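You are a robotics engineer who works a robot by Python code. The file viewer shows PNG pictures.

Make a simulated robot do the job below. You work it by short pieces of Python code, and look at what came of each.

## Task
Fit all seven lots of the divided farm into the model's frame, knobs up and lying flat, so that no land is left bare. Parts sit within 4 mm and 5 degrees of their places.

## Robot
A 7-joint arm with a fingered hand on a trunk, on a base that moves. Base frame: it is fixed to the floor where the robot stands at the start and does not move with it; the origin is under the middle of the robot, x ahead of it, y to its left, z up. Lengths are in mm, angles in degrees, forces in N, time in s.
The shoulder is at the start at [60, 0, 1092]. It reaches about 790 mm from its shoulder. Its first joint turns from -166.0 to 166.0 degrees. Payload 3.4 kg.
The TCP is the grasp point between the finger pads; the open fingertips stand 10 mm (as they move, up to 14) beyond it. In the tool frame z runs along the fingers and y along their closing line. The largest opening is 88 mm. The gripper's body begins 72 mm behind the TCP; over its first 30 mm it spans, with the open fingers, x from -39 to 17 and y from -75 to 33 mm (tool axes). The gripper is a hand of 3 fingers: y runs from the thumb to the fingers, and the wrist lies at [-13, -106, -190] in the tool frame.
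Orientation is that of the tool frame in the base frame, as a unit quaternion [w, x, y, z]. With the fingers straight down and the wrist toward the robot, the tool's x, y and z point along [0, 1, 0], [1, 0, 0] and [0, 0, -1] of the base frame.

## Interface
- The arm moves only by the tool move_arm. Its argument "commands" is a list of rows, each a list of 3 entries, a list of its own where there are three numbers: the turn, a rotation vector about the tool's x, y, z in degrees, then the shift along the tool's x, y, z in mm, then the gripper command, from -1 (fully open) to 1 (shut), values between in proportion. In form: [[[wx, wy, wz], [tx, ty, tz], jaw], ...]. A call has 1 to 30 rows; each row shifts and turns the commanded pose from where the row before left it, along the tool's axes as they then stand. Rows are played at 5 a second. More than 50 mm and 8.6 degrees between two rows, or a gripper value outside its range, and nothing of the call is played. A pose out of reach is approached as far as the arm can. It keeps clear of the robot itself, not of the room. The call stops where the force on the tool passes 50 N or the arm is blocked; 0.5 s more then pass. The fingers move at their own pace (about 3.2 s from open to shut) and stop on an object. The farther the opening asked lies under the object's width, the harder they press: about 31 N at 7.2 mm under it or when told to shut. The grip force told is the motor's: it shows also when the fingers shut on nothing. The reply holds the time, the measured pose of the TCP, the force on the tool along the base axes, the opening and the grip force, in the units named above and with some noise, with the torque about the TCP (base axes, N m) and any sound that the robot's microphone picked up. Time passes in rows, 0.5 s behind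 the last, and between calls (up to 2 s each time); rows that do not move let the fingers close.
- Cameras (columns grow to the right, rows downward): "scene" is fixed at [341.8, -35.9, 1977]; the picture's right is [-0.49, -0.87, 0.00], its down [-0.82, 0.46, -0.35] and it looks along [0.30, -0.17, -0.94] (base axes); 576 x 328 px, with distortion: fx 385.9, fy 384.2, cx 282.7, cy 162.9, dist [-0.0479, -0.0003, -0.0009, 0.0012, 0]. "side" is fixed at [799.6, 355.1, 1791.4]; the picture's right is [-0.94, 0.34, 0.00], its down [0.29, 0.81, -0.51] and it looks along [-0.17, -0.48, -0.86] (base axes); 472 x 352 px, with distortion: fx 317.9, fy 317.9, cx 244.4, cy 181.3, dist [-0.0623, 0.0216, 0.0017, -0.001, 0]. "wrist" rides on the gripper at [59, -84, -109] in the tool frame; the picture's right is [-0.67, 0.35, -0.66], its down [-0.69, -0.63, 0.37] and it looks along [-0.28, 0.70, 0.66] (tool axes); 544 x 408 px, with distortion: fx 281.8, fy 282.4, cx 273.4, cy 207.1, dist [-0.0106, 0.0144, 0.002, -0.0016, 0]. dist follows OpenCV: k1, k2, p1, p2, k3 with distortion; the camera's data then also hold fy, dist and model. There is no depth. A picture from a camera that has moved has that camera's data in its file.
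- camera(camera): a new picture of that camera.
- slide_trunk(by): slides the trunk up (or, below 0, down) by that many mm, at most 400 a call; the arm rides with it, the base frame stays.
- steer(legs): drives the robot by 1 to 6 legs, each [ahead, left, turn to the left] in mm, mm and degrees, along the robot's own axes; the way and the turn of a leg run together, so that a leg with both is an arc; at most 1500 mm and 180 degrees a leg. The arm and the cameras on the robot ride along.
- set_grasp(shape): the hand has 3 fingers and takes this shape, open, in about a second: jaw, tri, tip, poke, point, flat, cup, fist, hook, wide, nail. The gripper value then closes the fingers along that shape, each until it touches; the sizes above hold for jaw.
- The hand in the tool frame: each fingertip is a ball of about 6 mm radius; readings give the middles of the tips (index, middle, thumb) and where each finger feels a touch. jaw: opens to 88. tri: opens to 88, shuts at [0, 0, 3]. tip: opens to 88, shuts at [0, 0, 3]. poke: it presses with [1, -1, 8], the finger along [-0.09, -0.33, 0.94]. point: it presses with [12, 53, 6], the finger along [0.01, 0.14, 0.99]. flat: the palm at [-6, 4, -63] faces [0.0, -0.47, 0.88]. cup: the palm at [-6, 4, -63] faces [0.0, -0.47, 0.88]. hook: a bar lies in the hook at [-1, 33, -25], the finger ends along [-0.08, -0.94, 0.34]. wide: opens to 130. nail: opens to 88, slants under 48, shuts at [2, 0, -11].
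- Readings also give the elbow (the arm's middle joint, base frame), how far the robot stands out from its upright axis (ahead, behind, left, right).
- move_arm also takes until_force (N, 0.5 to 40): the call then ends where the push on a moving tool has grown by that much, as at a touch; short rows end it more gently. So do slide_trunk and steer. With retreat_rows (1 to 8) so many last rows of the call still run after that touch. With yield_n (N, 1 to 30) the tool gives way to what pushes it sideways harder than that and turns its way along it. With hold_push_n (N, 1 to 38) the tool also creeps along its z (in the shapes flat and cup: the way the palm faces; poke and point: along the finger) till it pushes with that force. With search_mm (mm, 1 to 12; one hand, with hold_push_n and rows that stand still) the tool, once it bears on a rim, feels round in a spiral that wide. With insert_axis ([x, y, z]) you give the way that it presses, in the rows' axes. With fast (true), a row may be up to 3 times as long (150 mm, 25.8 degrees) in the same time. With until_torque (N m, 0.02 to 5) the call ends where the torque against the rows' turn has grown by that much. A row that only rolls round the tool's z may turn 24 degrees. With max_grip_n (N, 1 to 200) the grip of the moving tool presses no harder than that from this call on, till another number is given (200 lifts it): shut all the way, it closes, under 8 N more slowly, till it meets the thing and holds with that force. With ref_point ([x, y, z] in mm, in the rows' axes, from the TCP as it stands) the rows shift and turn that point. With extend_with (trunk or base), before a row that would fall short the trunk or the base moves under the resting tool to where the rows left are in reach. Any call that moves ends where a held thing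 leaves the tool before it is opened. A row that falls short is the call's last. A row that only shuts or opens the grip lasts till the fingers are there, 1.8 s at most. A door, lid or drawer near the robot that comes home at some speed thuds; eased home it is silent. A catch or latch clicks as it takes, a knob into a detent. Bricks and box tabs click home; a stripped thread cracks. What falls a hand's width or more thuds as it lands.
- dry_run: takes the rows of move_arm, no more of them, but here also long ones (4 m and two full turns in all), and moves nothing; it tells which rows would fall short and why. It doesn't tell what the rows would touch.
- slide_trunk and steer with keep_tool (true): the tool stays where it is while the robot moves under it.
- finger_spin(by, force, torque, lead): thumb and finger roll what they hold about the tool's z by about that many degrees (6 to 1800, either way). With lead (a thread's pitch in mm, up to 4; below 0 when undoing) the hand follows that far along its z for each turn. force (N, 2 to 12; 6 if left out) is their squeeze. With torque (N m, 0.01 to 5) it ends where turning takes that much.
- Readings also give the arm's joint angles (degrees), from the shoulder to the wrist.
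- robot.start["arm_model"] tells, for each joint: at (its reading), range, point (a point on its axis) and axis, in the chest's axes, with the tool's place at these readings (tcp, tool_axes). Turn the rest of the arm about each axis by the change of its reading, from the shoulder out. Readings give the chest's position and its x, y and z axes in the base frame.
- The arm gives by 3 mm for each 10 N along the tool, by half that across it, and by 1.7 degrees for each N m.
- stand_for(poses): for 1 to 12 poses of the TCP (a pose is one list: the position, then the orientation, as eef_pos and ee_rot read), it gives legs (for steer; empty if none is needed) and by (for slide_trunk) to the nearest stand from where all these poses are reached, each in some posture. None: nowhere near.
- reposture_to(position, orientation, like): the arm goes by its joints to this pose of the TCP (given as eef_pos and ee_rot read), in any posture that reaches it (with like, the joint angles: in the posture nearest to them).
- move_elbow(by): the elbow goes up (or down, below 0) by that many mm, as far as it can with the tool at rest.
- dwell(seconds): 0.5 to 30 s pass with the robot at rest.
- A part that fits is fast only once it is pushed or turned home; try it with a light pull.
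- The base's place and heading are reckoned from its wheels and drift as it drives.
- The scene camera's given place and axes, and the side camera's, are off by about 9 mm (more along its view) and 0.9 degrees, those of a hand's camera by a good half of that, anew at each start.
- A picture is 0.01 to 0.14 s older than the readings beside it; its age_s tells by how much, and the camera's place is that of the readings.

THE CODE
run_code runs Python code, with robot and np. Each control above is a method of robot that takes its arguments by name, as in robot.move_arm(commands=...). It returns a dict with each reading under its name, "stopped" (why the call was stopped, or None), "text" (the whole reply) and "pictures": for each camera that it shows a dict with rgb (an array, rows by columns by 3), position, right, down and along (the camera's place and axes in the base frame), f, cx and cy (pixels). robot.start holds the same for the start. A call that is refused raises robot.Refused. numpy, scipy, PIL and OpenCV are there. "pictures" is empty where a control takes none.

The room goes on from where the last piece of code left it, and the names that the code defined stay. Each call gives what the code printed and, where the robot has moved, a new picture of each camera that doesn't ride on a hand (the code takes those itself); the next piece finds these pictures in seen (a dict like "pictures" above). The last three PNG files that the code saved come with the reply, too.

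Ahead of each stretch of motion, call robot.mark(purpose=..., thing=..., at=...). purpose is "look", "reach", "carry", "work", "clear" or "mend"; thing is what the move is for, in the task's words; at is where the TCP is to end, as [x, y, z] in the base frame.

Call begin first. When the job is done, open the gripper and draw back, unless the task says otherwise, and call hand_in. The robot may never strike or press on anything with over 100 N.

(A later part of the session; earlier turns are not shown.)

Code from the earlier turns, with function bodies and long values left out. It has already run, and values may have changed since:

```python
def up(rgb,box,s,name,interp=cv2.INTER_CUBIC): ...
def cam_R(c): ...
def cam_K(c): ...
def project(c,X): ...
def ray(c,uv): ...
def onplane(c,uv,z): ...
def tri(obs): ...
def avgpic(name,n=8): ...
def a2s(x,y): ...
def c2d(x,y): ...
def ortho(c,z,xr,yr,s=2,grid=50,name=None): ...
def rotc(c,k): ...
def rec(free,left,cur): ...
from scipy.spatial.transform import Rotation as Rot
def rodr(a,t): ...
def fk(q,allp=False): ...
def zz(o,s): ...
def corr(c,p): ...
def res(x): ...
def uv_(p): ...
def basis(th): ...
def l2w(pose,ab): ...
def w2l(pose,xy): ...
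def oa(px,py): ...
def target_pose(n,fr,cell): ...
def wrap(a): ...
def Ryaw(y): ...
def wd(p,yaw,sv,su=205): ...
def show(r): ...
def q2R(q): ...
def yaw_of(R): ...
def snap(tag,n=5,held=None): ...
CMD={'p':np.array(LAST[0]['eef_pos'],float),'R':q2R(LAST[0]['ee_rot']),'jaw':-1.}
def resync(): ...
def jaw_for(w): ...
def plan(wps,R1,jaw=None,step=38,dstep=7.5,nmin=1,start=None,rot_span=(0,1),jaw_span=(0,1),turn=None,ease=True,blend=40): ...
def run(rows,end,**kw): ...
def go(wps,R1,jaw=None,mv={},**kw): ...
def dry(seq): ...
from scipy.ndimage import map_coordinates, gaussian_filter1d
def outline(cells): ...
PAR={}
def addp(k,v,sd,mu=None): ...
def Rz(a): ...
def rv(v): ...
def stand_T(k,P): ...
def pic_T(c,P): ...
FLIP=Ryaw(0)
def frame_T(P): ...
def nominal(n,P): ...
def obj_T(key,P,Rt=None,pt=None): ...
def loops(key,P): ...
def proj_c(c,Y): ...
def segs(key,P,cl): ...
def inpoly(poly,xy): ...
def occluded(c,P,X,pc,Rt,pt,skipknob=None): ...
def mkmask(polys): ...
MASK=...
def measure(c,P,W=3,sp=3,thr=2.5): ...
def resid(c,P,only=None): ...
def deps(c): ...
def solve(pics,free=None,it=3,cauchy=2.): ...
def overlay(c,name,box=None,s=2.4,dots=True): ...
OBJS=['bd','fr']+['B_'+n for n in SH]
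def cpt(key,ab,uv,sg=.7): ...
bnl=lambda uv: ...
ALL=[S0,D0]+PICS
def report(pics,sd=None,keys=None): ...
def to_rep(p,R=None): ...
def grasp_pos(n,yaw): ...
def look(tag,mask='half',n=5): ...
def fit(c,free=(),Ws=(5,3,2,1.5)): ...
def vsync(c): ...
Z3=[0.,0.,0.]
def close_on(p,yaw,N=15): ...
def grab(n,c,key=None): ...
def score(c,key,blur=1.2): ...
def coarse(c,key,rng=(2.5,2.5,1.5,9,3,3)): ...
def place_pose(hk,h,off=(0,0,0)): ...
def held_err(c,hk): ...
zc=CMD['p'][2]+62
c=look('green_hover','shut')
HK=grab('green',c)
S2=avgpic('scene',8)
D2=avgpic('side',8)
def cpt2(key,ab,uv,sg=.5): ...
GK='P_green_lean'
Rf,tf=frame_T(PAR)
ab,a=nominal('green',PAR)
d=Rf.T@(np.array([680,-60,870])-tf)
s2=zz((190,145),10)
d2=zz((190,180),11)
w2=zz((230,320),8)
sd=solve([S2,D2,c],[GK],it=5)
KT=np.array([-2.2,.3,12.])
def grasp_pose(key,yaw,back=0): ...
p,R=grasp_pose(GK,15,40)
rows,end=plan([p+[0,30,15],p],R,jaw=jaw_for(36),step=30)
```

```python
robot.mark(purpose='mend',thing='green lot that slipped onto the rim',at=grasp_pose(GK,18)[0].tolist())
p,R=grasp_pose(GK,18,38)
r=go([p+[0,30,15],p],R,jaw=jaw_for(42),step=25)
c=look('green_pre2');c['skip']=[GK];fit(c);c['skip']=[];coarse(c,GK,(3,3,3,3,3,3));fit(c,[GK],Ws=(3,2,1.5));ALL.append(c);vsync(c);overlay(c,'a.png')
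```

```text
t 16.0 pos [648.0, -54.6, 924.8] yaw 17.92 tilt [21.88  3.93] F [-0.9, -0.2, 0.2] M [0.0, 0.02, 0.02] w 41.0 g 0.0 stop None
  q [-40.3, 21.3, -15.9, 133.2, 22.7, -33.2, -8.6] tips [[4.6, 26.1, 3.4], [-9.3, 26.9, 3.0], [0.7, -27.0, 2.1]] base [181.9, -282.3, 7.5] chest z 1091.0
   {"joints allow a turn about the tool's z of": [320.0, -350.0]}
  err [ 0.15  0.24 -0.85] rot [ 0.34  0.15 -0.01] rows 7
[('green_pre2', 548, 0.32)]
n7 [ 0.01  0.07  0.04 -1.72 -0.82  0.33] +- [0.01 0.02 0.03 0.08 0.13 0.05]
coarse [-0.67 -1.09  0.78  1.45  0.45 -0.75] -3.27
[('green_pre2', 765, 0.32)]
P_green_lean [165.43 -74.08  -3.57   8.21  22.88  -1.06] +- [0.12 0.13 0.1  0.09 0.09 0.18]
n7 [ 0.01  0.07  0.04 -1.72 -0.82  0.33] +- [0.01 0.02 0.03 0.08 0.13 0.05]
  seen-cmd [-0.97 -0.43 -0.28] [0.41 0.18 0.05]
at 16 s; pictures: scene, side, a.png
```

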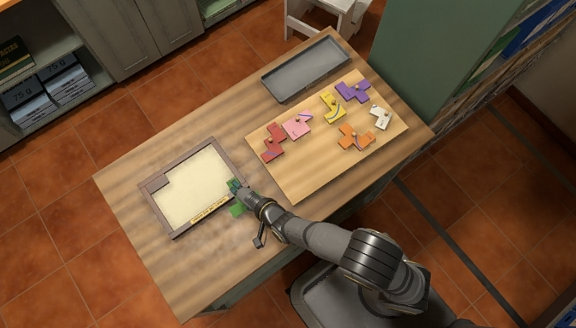

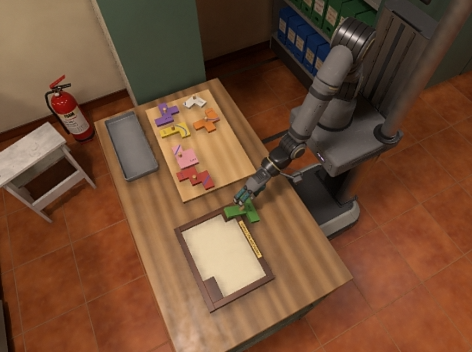

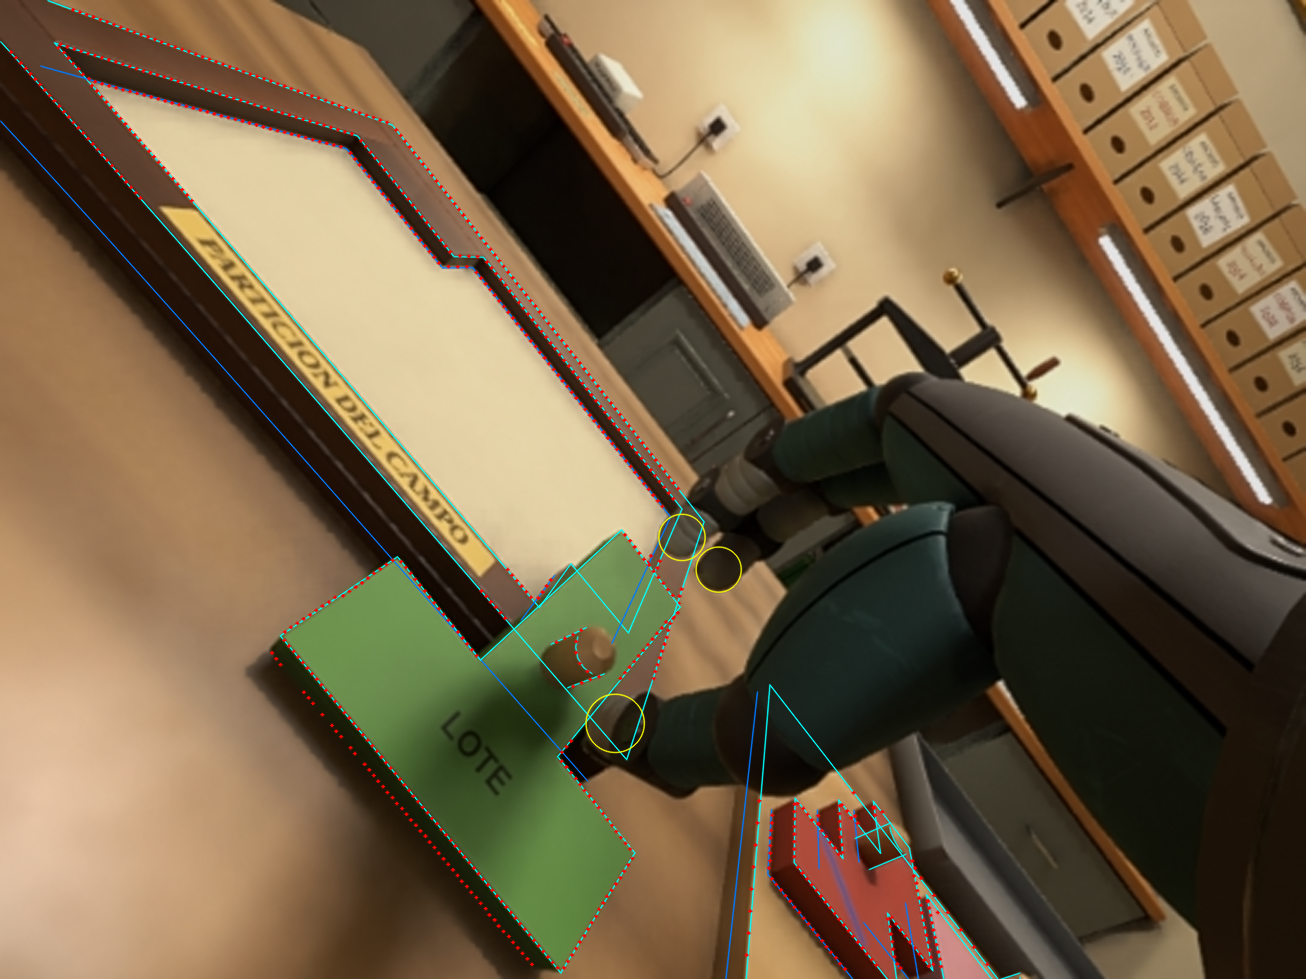

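```python
def glob(keys=('cW','geo','bd','fr')):
    sd=solve(ALL,it=2)
    for cc in ALL:measure(cc,PAR,W=1.5)
    sd=solve(ALL,it=2);report(ALL,sd,list(keys));return sd
glob(['cW','geo','bd','fr',GK,'n7']);vsync(c)
p,R=grasp_pose(GK,18)
r=go([grasp_pose(GK,18,22)[0],p],R,jaw=jaw_for(26),step=14,blend=8)
rows=[[Z3,Z3,1.]]*2
r=run(rows,dict(CMD,jaw=1.),max_grip_n=5)
c=look('green_shut2','shut');c['skip']=[GK];fit(c);c['skip']=[]
HK=grab('green',c);print(PAR[HK]);coarse(c,HK);fit(c,[HK],Ws=(3,2,1.5));overlay(c,'a.png',(110,130,420,408),4);vsync(c)
```

```text
[('S0', 204, 0.22), ('D0', 252, 0.17), ('start', 258, 0.36), ('stand1', 464, 0.28), ('mid', 671, 0.28), ('green_pre', 511, 0.35), ('green_at', 560, 0.44), ('green_shut', 573, 0.52), ('green_hover', 528, 0.86), ('green_pre2', 765, 0.3)]
cW [-0.68 -0.26  0.24 -4.11 -2.53 -9.12] +- [0.05 0.04 0.05 0.33 0.33 0.56]
geo [33.97  0.57 11.61  6.42 18.05] +- [0.03 0.01 0.06 0.03 0.07]
bd [ 721.58 -385.99    5.57  864.56  449.07  269.43] +- [0.38 0.36 0.07 0.51 0.48 0.3 ]
fr [765.72  57.87   7.49 862.68   8.34   0.74  18.05] +- [0.48 0.4  0.07 0.51 0.05 0.07 0.09]
P_green_lean [165.55 -73.57  -3.7    7.93  22.94  -1.29] +- [0.2  0.16 0.1  0.12 0.09 0.18]
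n7 [-0.01  0.05  0.03 -0.94 -0.52  0.15] +- [0.05 0.04 0.05 0.33 0.3  0.24]
  seen-cmd [ 0.78  0.31 -0.18] [-0.02 -0.02 -0.01]
t 17.4 pos [662.1, -51.0, 891.9] yaw 18.11 tilt [22.52  1.42] F [0.5, 0.0, 0.6] M [0.02, -0.01, -0.02] w 24.8 g 0.0 stop None
  q [-40.2, 30.5, -15.4, 128.1, 23.9, -36.2, -8.4] tips [[5.0, 15.2, 3.1], [-8.7, 18.5, 3.2], [0.2, -16.0, 1.3]] base [181.9, -282.3, 7.5] chest z 1091.0
   {"joints allow a turn about the tool's z of": [320.0, -350.0]}
  err [ 0.37  0.6  -0.12] rot [-0.29 -0.24  0.05] rows 4
t 19.0 pos [660.6, -50.8, 891.6] yaw 18.11 tilt [22.52  1.42] F [-1.4, 0.4, 1.1] M [0.0, -0.01, -0.02] w 5.0 g 3.4 stop None
  q [-40.1, 30.4, -15.4, 128.2, 23.8, -36.3, -8.3] tips [[4.8, 6.8, 4.2], [-9.8, 9.1, 3.5], [-0.1, -10.7, 2.0]] base [181.9, -282.3, 7.5] chest z 1091.0
   {'mean force': [-0.25, 0.2, -0.05], 'touch': [[2.5, 4.1, 3.9], [-6.2, 4.9, 2.7], [-0.7, -6.5, 2.9]], "joints allow a turn about the tool's z of": [320.0, -350.0]}
  err [-1.13  0.8  -0.42] rot [-0.29 -0.24  0.05] rows 2
[('green_shut2', 445, 0.47)]
n8 [ 0.08  0.1   0.09 -0.43 -0.64  0.43] +- [0.01 0.02 0.03 0.11 0.13 0.06]
[  -1.65    0.08   11.85 -104.24    0.      0.  ]
coarse [-1.04 -0.56  0.39  0.82  1.02  1.75] -3.44
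[('green_shut2', 665, 0.46)]
H_green_8 [  -2.81   -0.71   12.33 -103.52    1.58    1.98] +- [0.05 0.06 0.1  0.07 0.1  0.14]
n8 [ 0.08  0.1   0.09 -0.43 -0.64  0.43] +- [0.01 0.02 0.03 0.11 0.13 0.06]
  seen-cmd [ 0.38 -0.4  -0.03] [-0.25 -0.18  0.01]
at 19 s; pictures: scene, side, a.png
```

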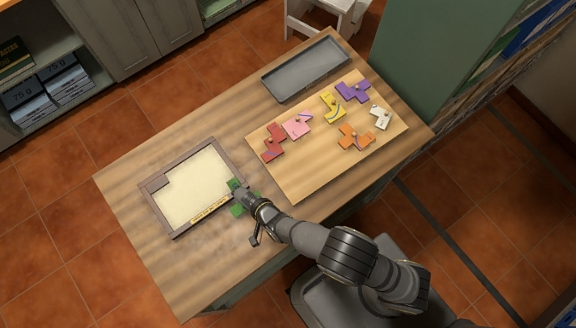

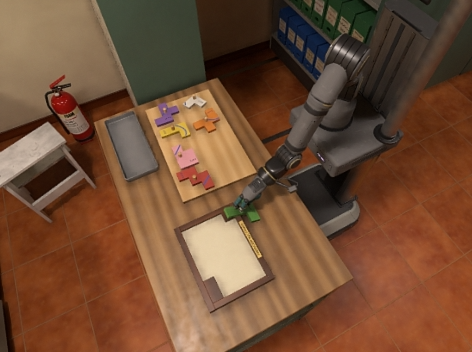

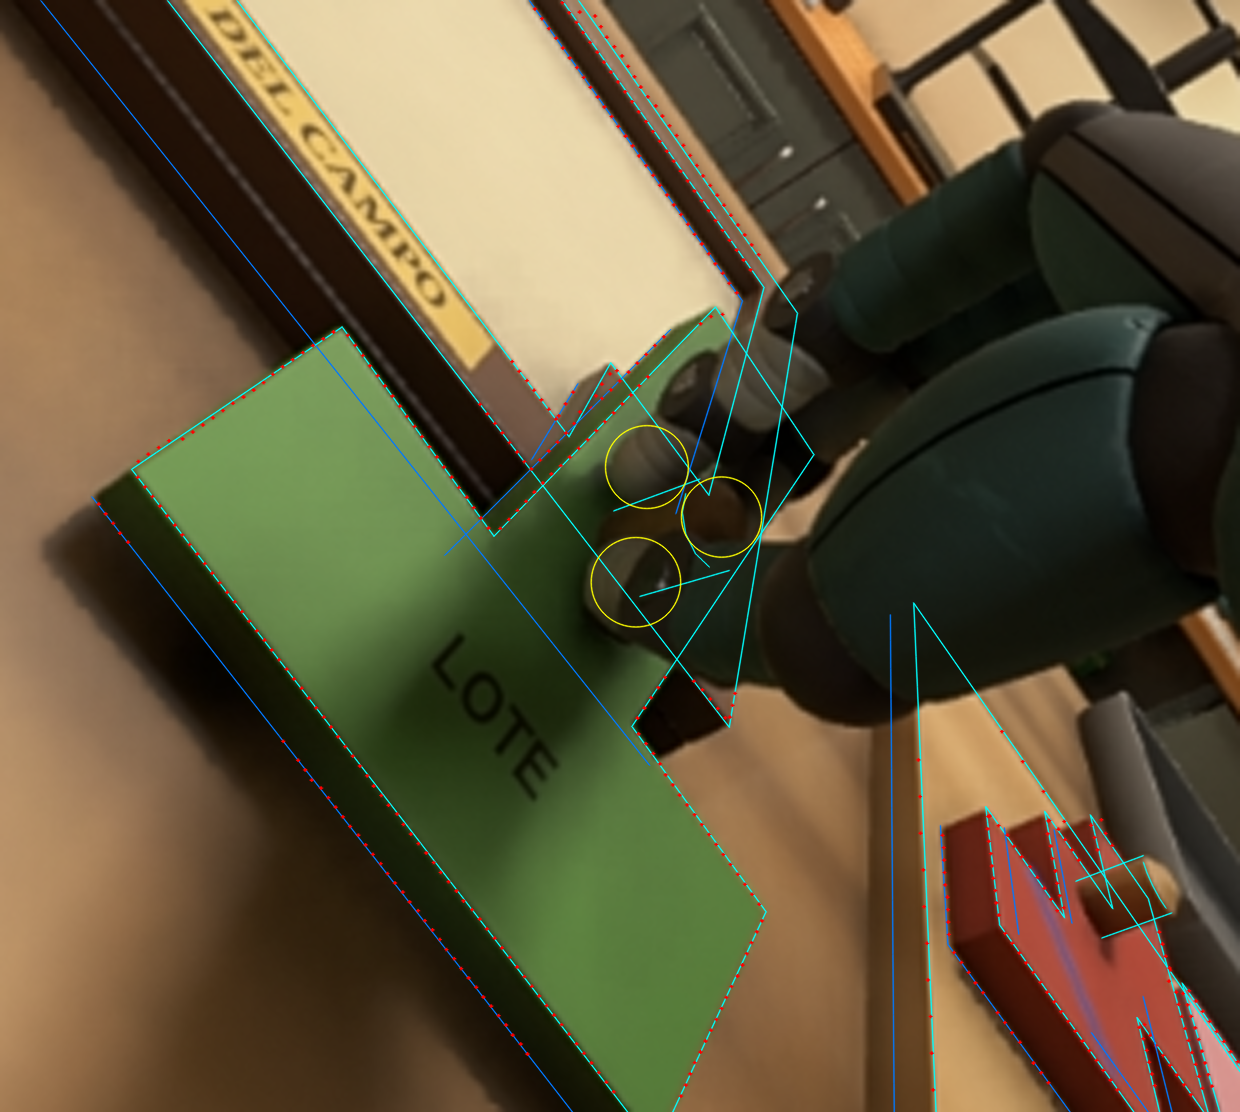

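```python
ALL.append(c)
def held_look(n,tag,co=False):
    c=look(tag,'shut');hk=grab(n,c)
    if co:coarse(c,hk,(2,2,2.5,8,6,6))
    fit(c,[hk],Ws=(4,3,2,1.5));held_err(c,hk);vsync(c);return c,hk
p,R=place_pose(HK,18)
Rm=CMD['R']@Rot.from_rotvec(Rot.from_matrix(CMD['R'].T@R).as_rotvec()*.5).as_matrix()
r=go([CMD['p']+[3,0,11]],Rm,step=5,dstep=5)
c,HK=held_look('green','green_lift',True);overlay(c,'a.png',(110,130,420,408),4)
```

```text
t 20.3 pos [665.6, -51.9, 902.4] yaw 19.58 tilt [12.77  0.32] F [-0.2, 0.1, -0.9] M [0.0, -0.01, 0.02] w 5.1 g 4.2 stop None
  q [-37.8, 26.1, -16.6, 122.9, 22.6, -16.7, -11.6] tips [[4.9, 6.1, 4.0], [-9.9, 8.3, 2.8], [-1.1, -12.4, 1.8]] base [181.9, -282.3, 7.5] chest z 1091.0
   {'touch': [[1.7, 3.6, 3.9], [-6.2, 4.8, 3.1], [-1.8, -6.7, 2.3]], "joints allow a turn about the tool's z of": [10.0, -30.0]}
  err [ 0.5   0.11 -0.59] rot [ 0.09 -0.26  0.04] rows 4
coarse [-0.74 -0.23 -0.38  1.91 -0.04 -0.18] -3.13
[('green_lift', 630, 0.34)]
H_green_9 [  -3.5    -0.56   12.16 -101.56   -0.5    -1.18] +- [0.05 0.06 0.1  0.06 0.11 0.14]
n9 [-0.01  0.    0.03 -0.74  0.18  0.43] +- [0.01 0.02 0.02 0.08 0.1  0.06]
  green off a,b,h [168.2  -73.59  18.17] tilt a,b [13.4 -2.4] turn 0.44 corner h 4.4..30.5
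  seen-cmd [ 0.99 -0.02  0.88] [ 0.14 -0.11  0.06]
at 20 s; pictures: scene, side, a.png
```

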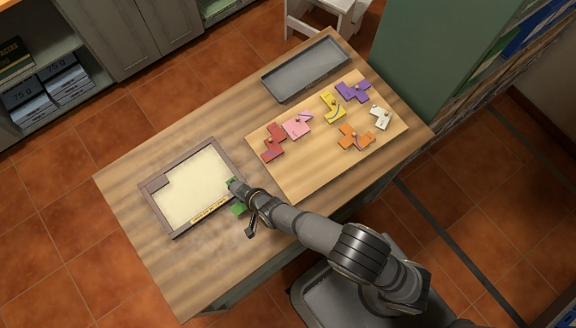

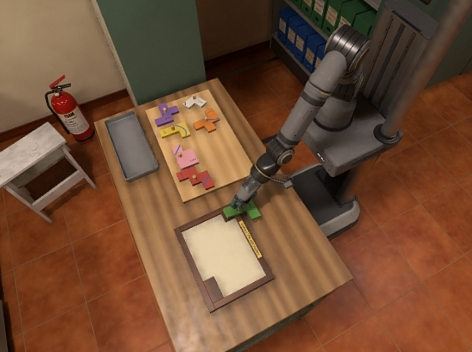

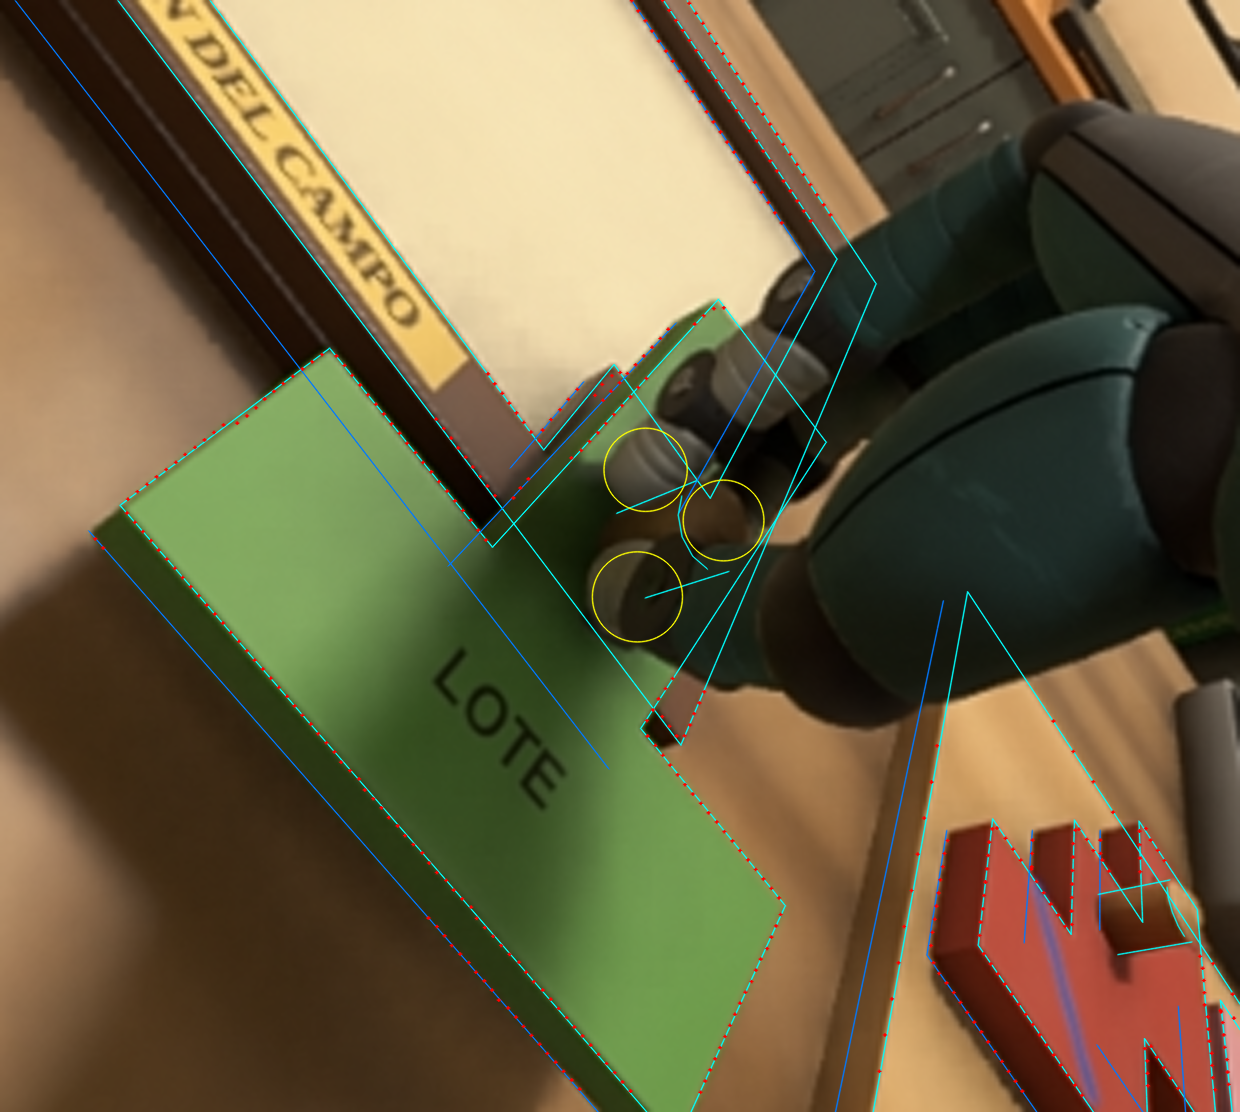

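```python
ALL.append(c)
p,R=place_pose(HK,16)
robot.mark(purpose='carry',thing='green lot',at=place_pose(HK,0)[0].tolist())
rows,end=plan([CMD['p']+[0,22,10],p+[-6,-20,9],p],R,rot_span=(0,.3),blend=15,step=25,dstep=5)
print(len(rows),robot.dry_run(commands=rows)['text'])
r=run(rows,end)
c,HK=held_look('green','green_hover2',True);overlay(c,'a.png')
```

```text
10 every row is in reach
fingertips at the last pose, as now bent (base frame): [[726.0, 131.0, 897.0], [733.0, 117.0, 897.0], [711.0, 119.0, 899.0]]
t 22.8 pos [721.7, 124.0, 901.2] yaw 19.12 tilt [-0.96  0.82] F [0.9, -0.7, -1.2] M [0.02, 0.0, 0.01] w 5.2 g 5.2 stop None
  q [-54.5, 60.4, -37.8, 65.2, 31.0, 29.2, 9.4] tips [[4.9, 6.1, 4.0], [-9.6, 8.9, 2.4], [-1.5, -11.2, 2.1]] base [181.9, -282.3, 7.5] chest z 1091.0
   {'touch': [[0.9, 2.9, 4.3], [-6.7, 4.7, 3.3], [-2.3, -7.2, 1.8]], "joints allow a turn about the tool's z of": [40.0, -70.0]}
  err [-1.05 -0.09 -1.31] rot [-0.13  0.1   0.08] rows 10
coarse [ 1.97 -0.51  0.11  1.01  2.87 -1.63] -2.89
[('green_hover2', 513, 0.57)]
H_green_10 [  -2.     -0.9    11.03 -101.18    0.26   -2.7 ] +- [0.05 0.06 0.1  0.07 0.12 0.17]
n10 [ 0.02  0.2  -0.04 -1.45 -0.32  1.89] +- [0.03 0.06 0.03 0.04 0.06 0.15]
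  green off a,b,h [-2.08 -1.66 16.75] tilt a,b [-0.77 -1.79] turn 0.42 corner h 15.4..19.0
  seen-cmd [-0.95  0.97 -0.43] [-0.2   0.31  0.03]
at 23 s; pictures: scene, side, a.png
```

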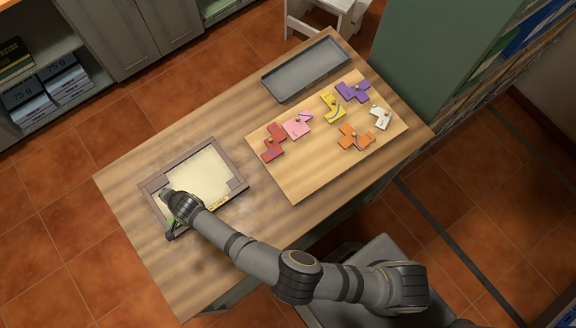

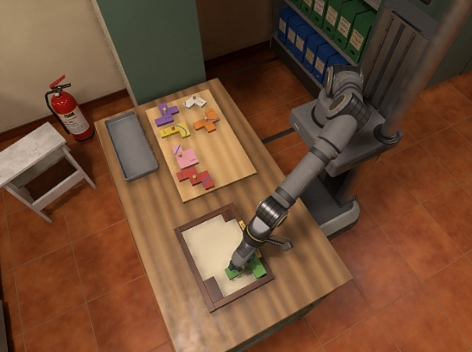

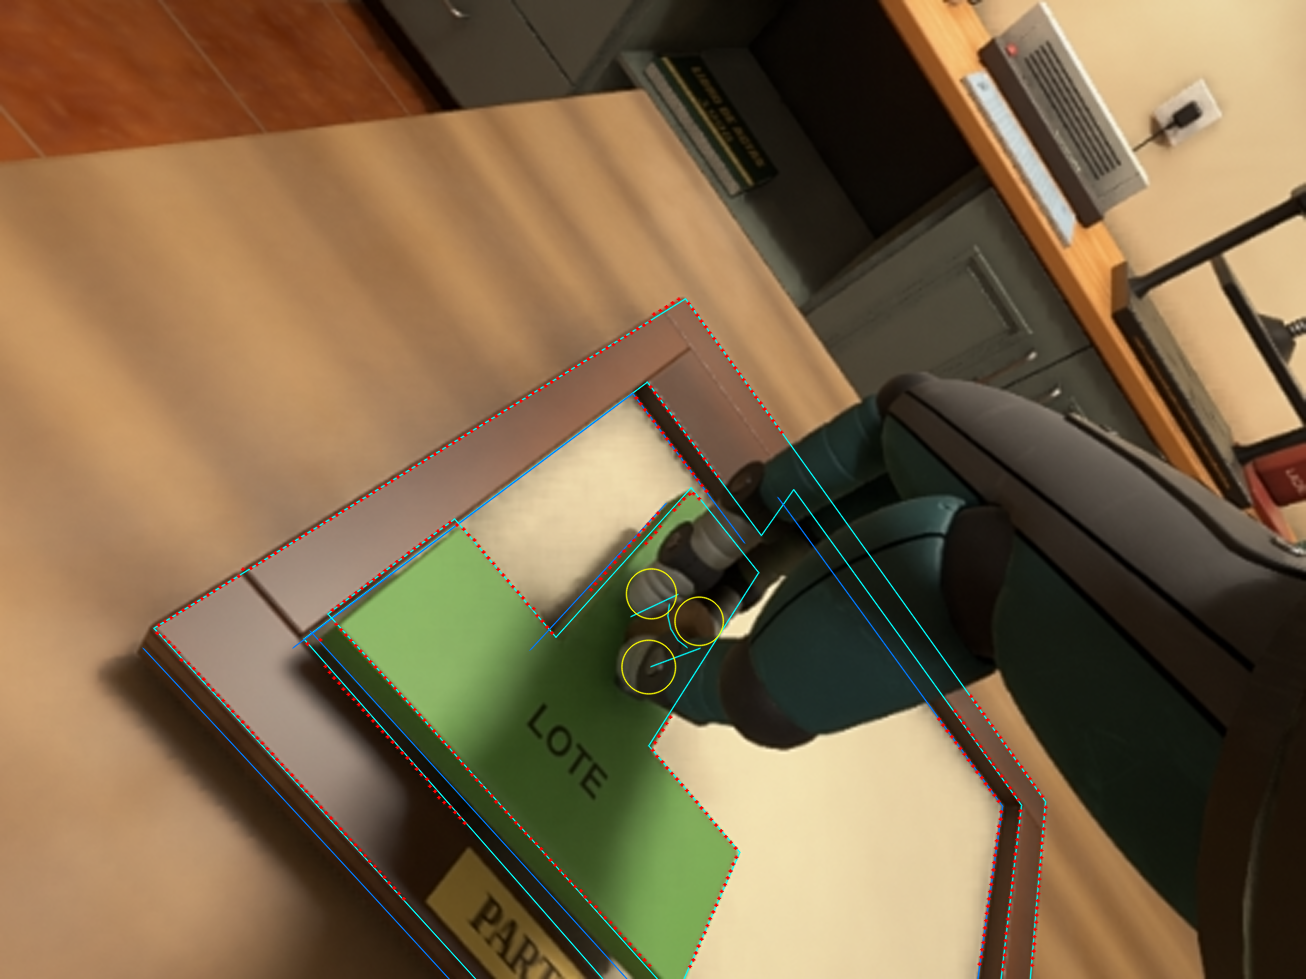

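```python
v1=PAR[HK].copy();n1=PAR['n10'].copy()
PAR[HK][:]=PAR['H_green_9'];fit(c,[HK],Ws=(3,2,1.5,1.5));held_err(c,HK)
def gam(c,g=.7): 
    d=dict(c);d['rgb']=((np.clip(c['rgb'],0,255)/255)**g*255).astype(np.float32);return d
overlay(gam(c),'a.png',(110,150,350,408),4.8)
up(gam(c)['rgb'],(110,150,350,408),4.8,'b.png')
```

```text
[('green_hover2', 519, 0.56)]
H_green_10 [  -2.79   -0.67   11.26 -100.85   -0.6    -2.26] +- [0.05 0.06 0.1  0.06 0.12 0.15]
n10 [ 0.02  0.21 -0.03 -1.46 -0.32  1.92] +- [0.03 0.06 0.03 0.04 0.06 0.15]
  green off a,b,h [-1.48 -1.14 16.52] tilt a,b [-0.03 -1.19] turn 0.75 corner h 15.5..17.6
at 23 s; pictures: a.png, b.png
```

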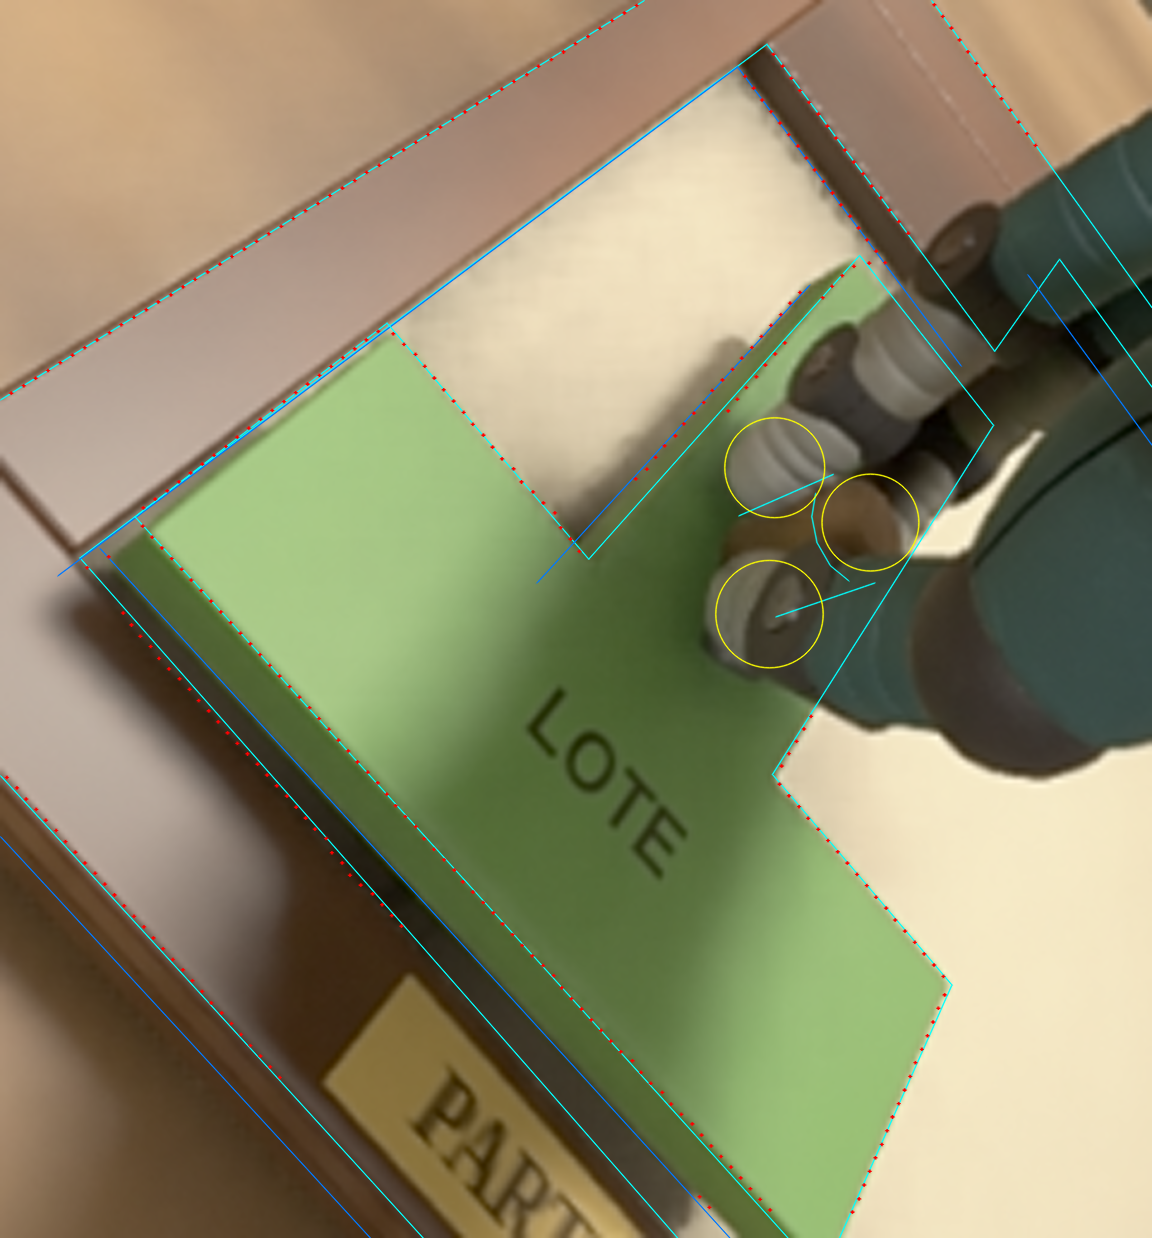

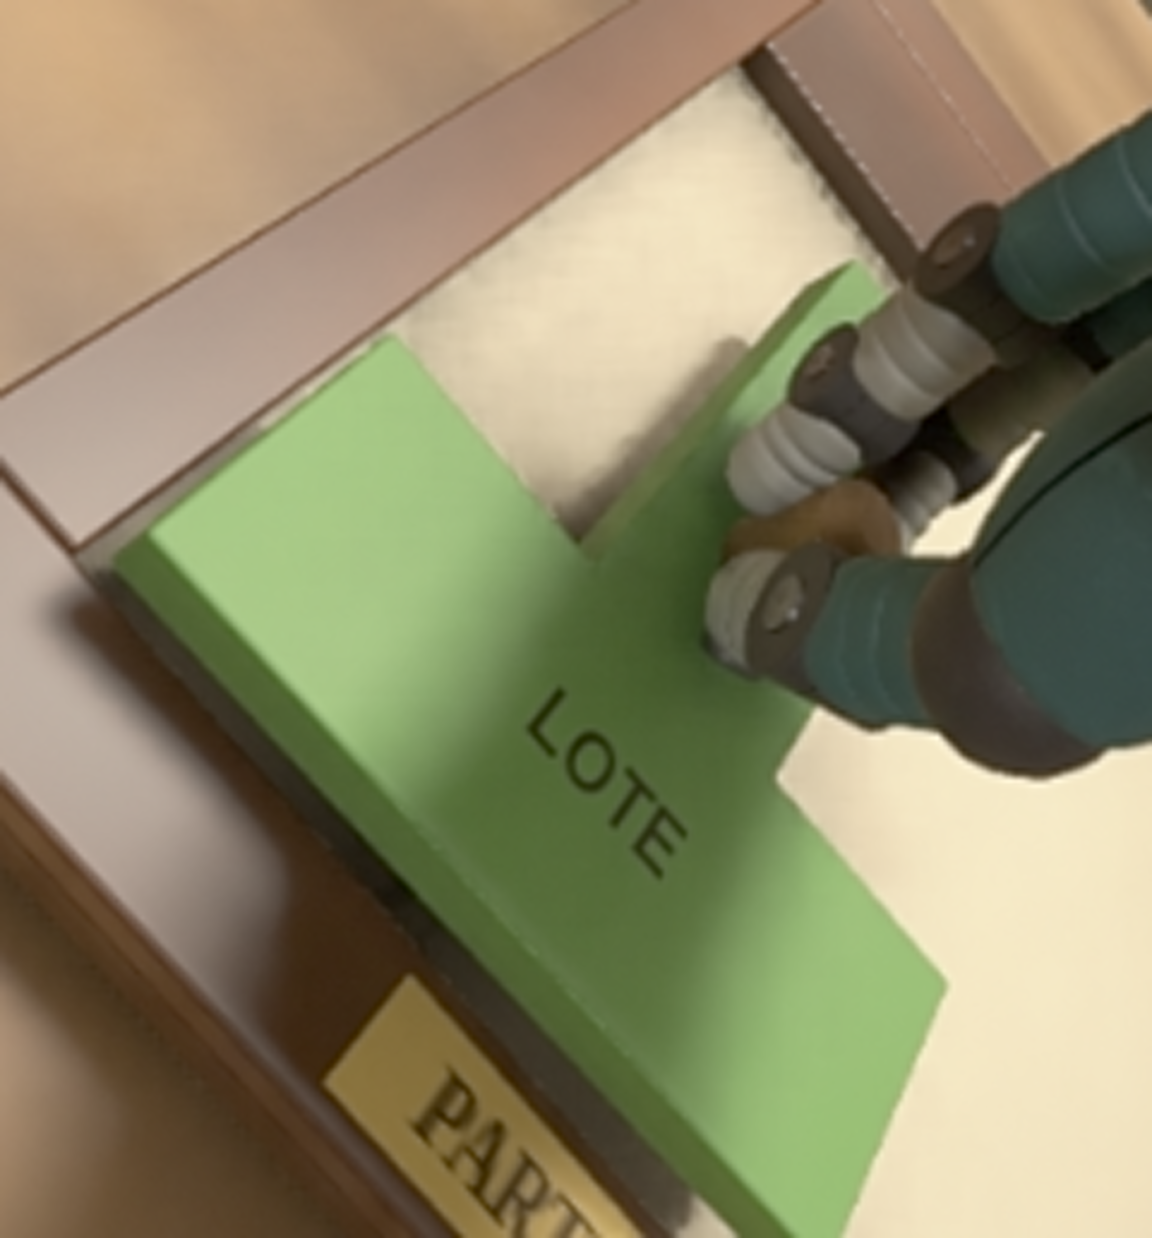

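```python
def measure(c,P,W=3,sp=3,thr=1.8):
    Rc,pc,Rt,pt=pic_T(c,P);out={};H,Wd=c['rgb'].shape[:2]
    for key in c['objs']:
        if key in c.get('skip',()):continue
        R,t=obj_T(key,P,Rt,pt);cl=R.T@(pc-t);A,B,K=segs(key,P,cl);I=[];T=[];POL=[];SG=[];ispiece=key[1]=='_'
        for i,(a,b,(li,lev)) in enumerate(zip(A,B,K)):
            d=b-a;nrm=np.array([d[1],-d[0],0]);facing=nrm@(cl-a)>0
            if lev==0 and(not facing or key=='bd' or li==1):continue
            Y=((a+np.linspace(0,1,41)[:,None]*d)@R.T+t-pc)@Rc;ok=(Y[:,2]>20)&(np.hypot(Y[:,0],Y[:,1])<1.3*Y[:,2])
            if ok.sum()<2:continue
            tt=np.linspace(0,1,41)[ok];px=proj_c(c,Y[ok]);s=np.r_[0,np.cumsum(np.linalg.norm(np.diff(px,axis=0),axis=1))]
            if lev>=2 and np.linalg.norm(cl)>330:continue
            if lev==3:ts=np.array([.5])
            else:
                if s[-1]<6:continue
                ts=np.interp(np.linspace(2.5,s[-1]-2.5,max(1,int((s[-1]-5)/(sp*(3 if key=='bd' else 1)))+1)),s,tt)
            pol=0;sg=1.
            if lev==1 and facing:pol=-1;sg=2 if key=='fr' else 1
            if lev==0:pol=1;sg=1 if key=='fr' else 2
            if lev==1 and li==1:sg=2.5
            if key=='bd':sg=1.5
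            if lev==3:pol=-1
            I+=[i]*len(ts);T+=list(ts);POL+=[pol]*len(ts);SG+=[sg]*len(ts)
        if not I:continue
        I=np.array(I);T=np.array(T);POL=np.array(POL);SG=np.array(SG);D=B[I]-A[I];L=A[I]+T[:,None]*D;D=D/np.linalg.norm(D,axis=1)[:,None]
        lev=np.array([K[i][1] for i in I]);f=lambda L:proj_c(c,(L@R.T+t-pc)@Rc)
        px=f(L);tg=f(L+D*.1)-px;tg/=np.linalg.norm(tg,axis=1)[:,None];nr=np.c_[tg[:,1],-tg[:,0]]
        N3=np.c_[D[:,1],-D[:,0],0*D[:,0]];N3[lev==2]=L[lev==2]*[1,1,0]/6
        nr*=np.where(((f(L+N3*.1)-px)*nr).sum(1)<0,-1,1)[:,None]
        ok=(px[:,0]>W+2)&(px[:,0]<Wd-W-3)&(px[:,1]>W+2)&(px[:,1]<H-W-3)
        hpx=np.abs(((f(L+[0,0,11.6 if ispiece else 8])-px)*nr).sum(1));thin=(POL!=0)&(hpx<c.get('minside',2.8))
        if c['cam']=='W':ok&=~(thin&(lev!=0));SG=np.where(thin,2.,SG)
        else:ok&=~thin
        if c.get('mask') is not None:
            ii=np.clip(np.round(px).astype(int),0,[Wd-1,H-1]);ok&=~MASK[c['mask']][ii[:,1],ii[:,0]]
        if key=='fr':ok&=~((np.abs(L[:,0])<68)&(L[:,1]<-70))|((lev==0)&~thin)
        X=L@R.T+t
        for sel,sk in((ok&(lev<2),None),(ok&(lev>=2),key)):
            if sel.any():
                o=occluded(c,P,X[sel]+(N3[sel]@R.T)*.05,pc,Rt,pt,sk)
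                for s_ in(1.5,-1.5):o|=occluded(c,P,X[sel]+((N3[sel]*.05+D[sel]*s_)@R.T),pc,Rt,pt,sk)
                oth=dict(c,objs=[k for k in c['objs'] if k!=key])
                for s_ in(1.,-1.):o|=occluded(oth,P,X[sel]+(N3[sel]@R.T)*s_+[0,0,.3],pc,Rt,pt)
                ok[np.where(sel)[0][o]]=False
        if not ok.any():continue
        I,T,POL,SG,px,nr,tg,lev,hpx=[v[ok] for v in(I,T,POL,SG,px,nr,tg,lev,hpx)]
        ss=np.arange(-W-2.5,W+2.51,.25);G=px[:,None,None]+ss[None,:,None,None]*nr[:,None,None]+np.array([-1.,0,1])[None,None,:,None]*tg[:,None,None]
        pr=np.stack([map_coordinates(c['rgb'][...,k],[G[...,1],G[...,0]],order=1,mode='nearest').mean(2) for k in range(3)],-1)
        gr=gaussian_filter1d(pr,1.8,axis=1,order=1)*4;mag=np.linalg.norm(gr,axis=2);lum=gr.sum(2)
        if ispiece:POL=np.where((lev==0)&(key[0]=='H'),0,POL)
        mg=np.where((POL[:,None]*lum>=0),mag,0);pk=(mag>=np.roll(mag,1,1))&(mag>np.roll(mag,-1,1))&(np.abs(ss)<=W)&(mag>thr)
        sim=np.ones_like(mag)
        if ispiece:
            lg=np.log(pr+12);dd=np.roll(lg,6,1)-lg[:,:1];m=dd.mean(2,keepdims=True)
            sim=np.exp(-.5*(((dd-m)**2).sum(2)/.12**2+m[...,0]**2/.22**2));sim[(lev>=2)|((lev==0)&(hpx<W+4))]=1
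        sc=np.where(pk,np.sqrt(mg)*np.exp(-.5*(ss/(.8*W))**2)*sim,0);j=sc.argmax(1);ar=np.arange(len(j));j=np.clip(j,1,len(ss)-2)
        m0,m1,m2=mag[ar,j-1],mag[ar,j],mag[ar,j+1];off=ss[j]+.25*.5*(m0-m2)/(m0-2*m1+m2-1e-9);ok=(sc[ar,j]>0)&(sim[ar,j]>.15)
        SG=SG*np.sqrt(1+(6/np.maximum(m1,1))**2)
        if ok.any():out[key]=dict(I=I[ok],T=T[ok],m=(px+off[:,None]*nr)[ok],n=nr[ok],sg=SG[ok]*c.get('sig',.3))
    c['meas']=out
PAR[HK][:]=PAR['H_green_9'];fit(c,[HK],Ws=(5,4,3,2,1.5));held_err(c,HK)
ALL.append(c);glob(['cW','geo','bd','fr','n10','H_green_8','H_green_9',HK]);held_err(c,HK);vsync(c)
overlay(gam(c),'a.png',(50,110,450,408),3.2)
```

```text
[('green_hover2', 640, 0.65)]
H_green_10 [ -3.74  -0.52  11.95 -99.9   -0.58  -0.64] +- [0.05 0.05 0.1  0.07 0.1  0.15]
n10 [ 0.05  0.19 -0.08 -1.34 -0.59  1.79] +- [0.03 0.06 0.03 0.04 0.05 0.15]
  green off a,b,h [-0.63 -0.8  15.69] tilt a,b [-0.35  0.42] turn 1.65 corner h 15.3..16.4
[('S0', 258, 0.27), ('D0', 253, 0.18), ('start', 258, 0.38), ('stand1', 510, 0.33), ('mid', 671, 0.28), ('green_pre', 533, 0.42), ('green_at', 551, 0.47), ('green_shut', 627, 0.47), ('green_hover', 514, 0.75), ('green_pre2', 762, 0.28), ('green_shut2', 672, 0.46), ('green_lift', 671, 0.34), ('green_hover2', 640, 0.43)]
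cW [-0.73 -0.28  0.28 -4.16 -2.76 -9.43] +- [0.04 0.04 0.04 0.3  0.31 0.5 ]
geo [33.99  0.56 11.62  6.44 18.11] +- [0.03 0.01 0.04 0.03 0.07]
bd [ 721.71 -385.98    5.55  864.12  449.84  269.51] +- [0.35 0.33 0.06 0.44 0.43 0.26]
fr [766.19  58.22   7.46 862.17   8.42   0.83  17.88] +- [0.39 0.31 0.05 0.44 0.03 0.07 0.08]
n10 [ 0.03  0.17 -0.02 -0.61 -0.27  1.3 ] +- [0.04 0.06 0.05 0.29 0.28 0.24]
H_green_8 [  -2.67   -0.88   12.3  -103.43    1.63    2.23] +- [0.27 0.3  0.44 0.08 0.1  0.13]
H_green_9 [  -3.3    -0.76   12.08 -101.53   -0.38   -1.01] +- [0.27 0.3  0.44 0.08 0.1  0.13]
H_green_10 [ -3.56  -0.68  11.91 -99.96  -0.53  -0.63] +- [0.27 0.3  0.44 0.09 0.11 0.15]
  green off a,b,h [-0.64 -0.73 15.73] tilt a,b [-0.38  0.39] turn 1.67 corner h 15.3..16.4
  seen-cmd [ 0.84  0.05 -0.59] [ 0.   -0.03  0.02]
at 23 s; pictures: a.png
```

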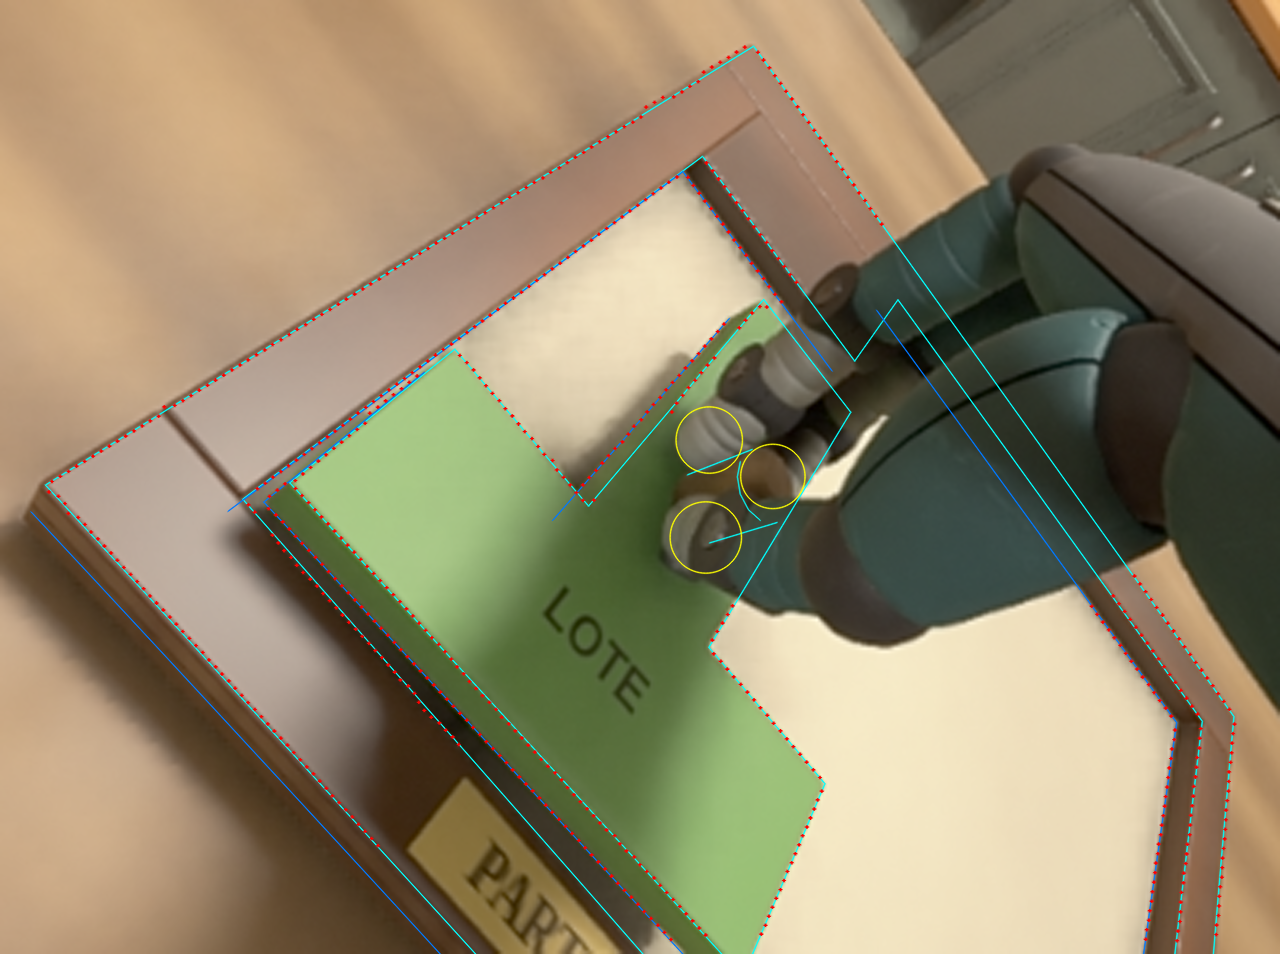

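```python
def lower(hk,h,off=(0,0,0),hmid=12.5,step=5,uf=4):
    p,R=place_pose(hk,h,off);pm,_=place_pose(hk,hmid,off)
    r1,e1=plan([pm],R,step=step,ease=False);r2,e2=plan([p],R,step=step,start=e1,ease=False)
    return run(r1+r2,e2,until_force=uf)
r=lower(HK,2,(.5,.5,0))
c,HK=held_look('green','green_low');overlay(gam(c),'a.png',(50,110,450,408),3.2)
```

```text
t 24.1 pos [723.1, 123.4, 886.5] yaw 17.41 tilt [-0.58  0.57] F [-0.5, -0.7, -1.1] M [0.0, -0.03, -0.03] w 5.2 g 5.0 stop None
  q [-55.4, 62.7, -39.1, 64.8, 30.9, 28.3, 12.6] tips [[4.9, 6.1, 4.0], [-9.6, 8.9, 2.4], [-1.5, -11.2, 2.1]] base [181.9, -282.3, 7.5] chest z 1091.0
   {'touch': [[2.0, 3.1, 3.7], [-6.5, 5.0, 2.6], [-1.9, -7.1, 2.0]], "joints allow a turn about the tool's z of": [40.0, -70.0]}
  err [-0.84 -0.89 -1.24] rot [ 0.12 -0.11 -0.02] rows 4
[('green_low', 575, 0.49)]
H_green_11 [ -3.66  -0.67  12.03 -99.94  -0.5   -0.59] +- [0.05 0.05 0.1  0.07 0.11 0.16]
n11 [ 0.07  0.29  0.03 -0.34 -0.34  0.49] +- [0.02 0.05 0.02 0.05 0.02 0.12]
  green off a,b,h [0.31 0.06 1.93] tilt a,b [-0.23  0.05] turn -0.13 corner h 1.7..2.2
  seen-cmd [-0.4   0.22  0.04] [-0.02  0.2  -0.14]
at 24 s; pictures: scene, side, a.png
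```

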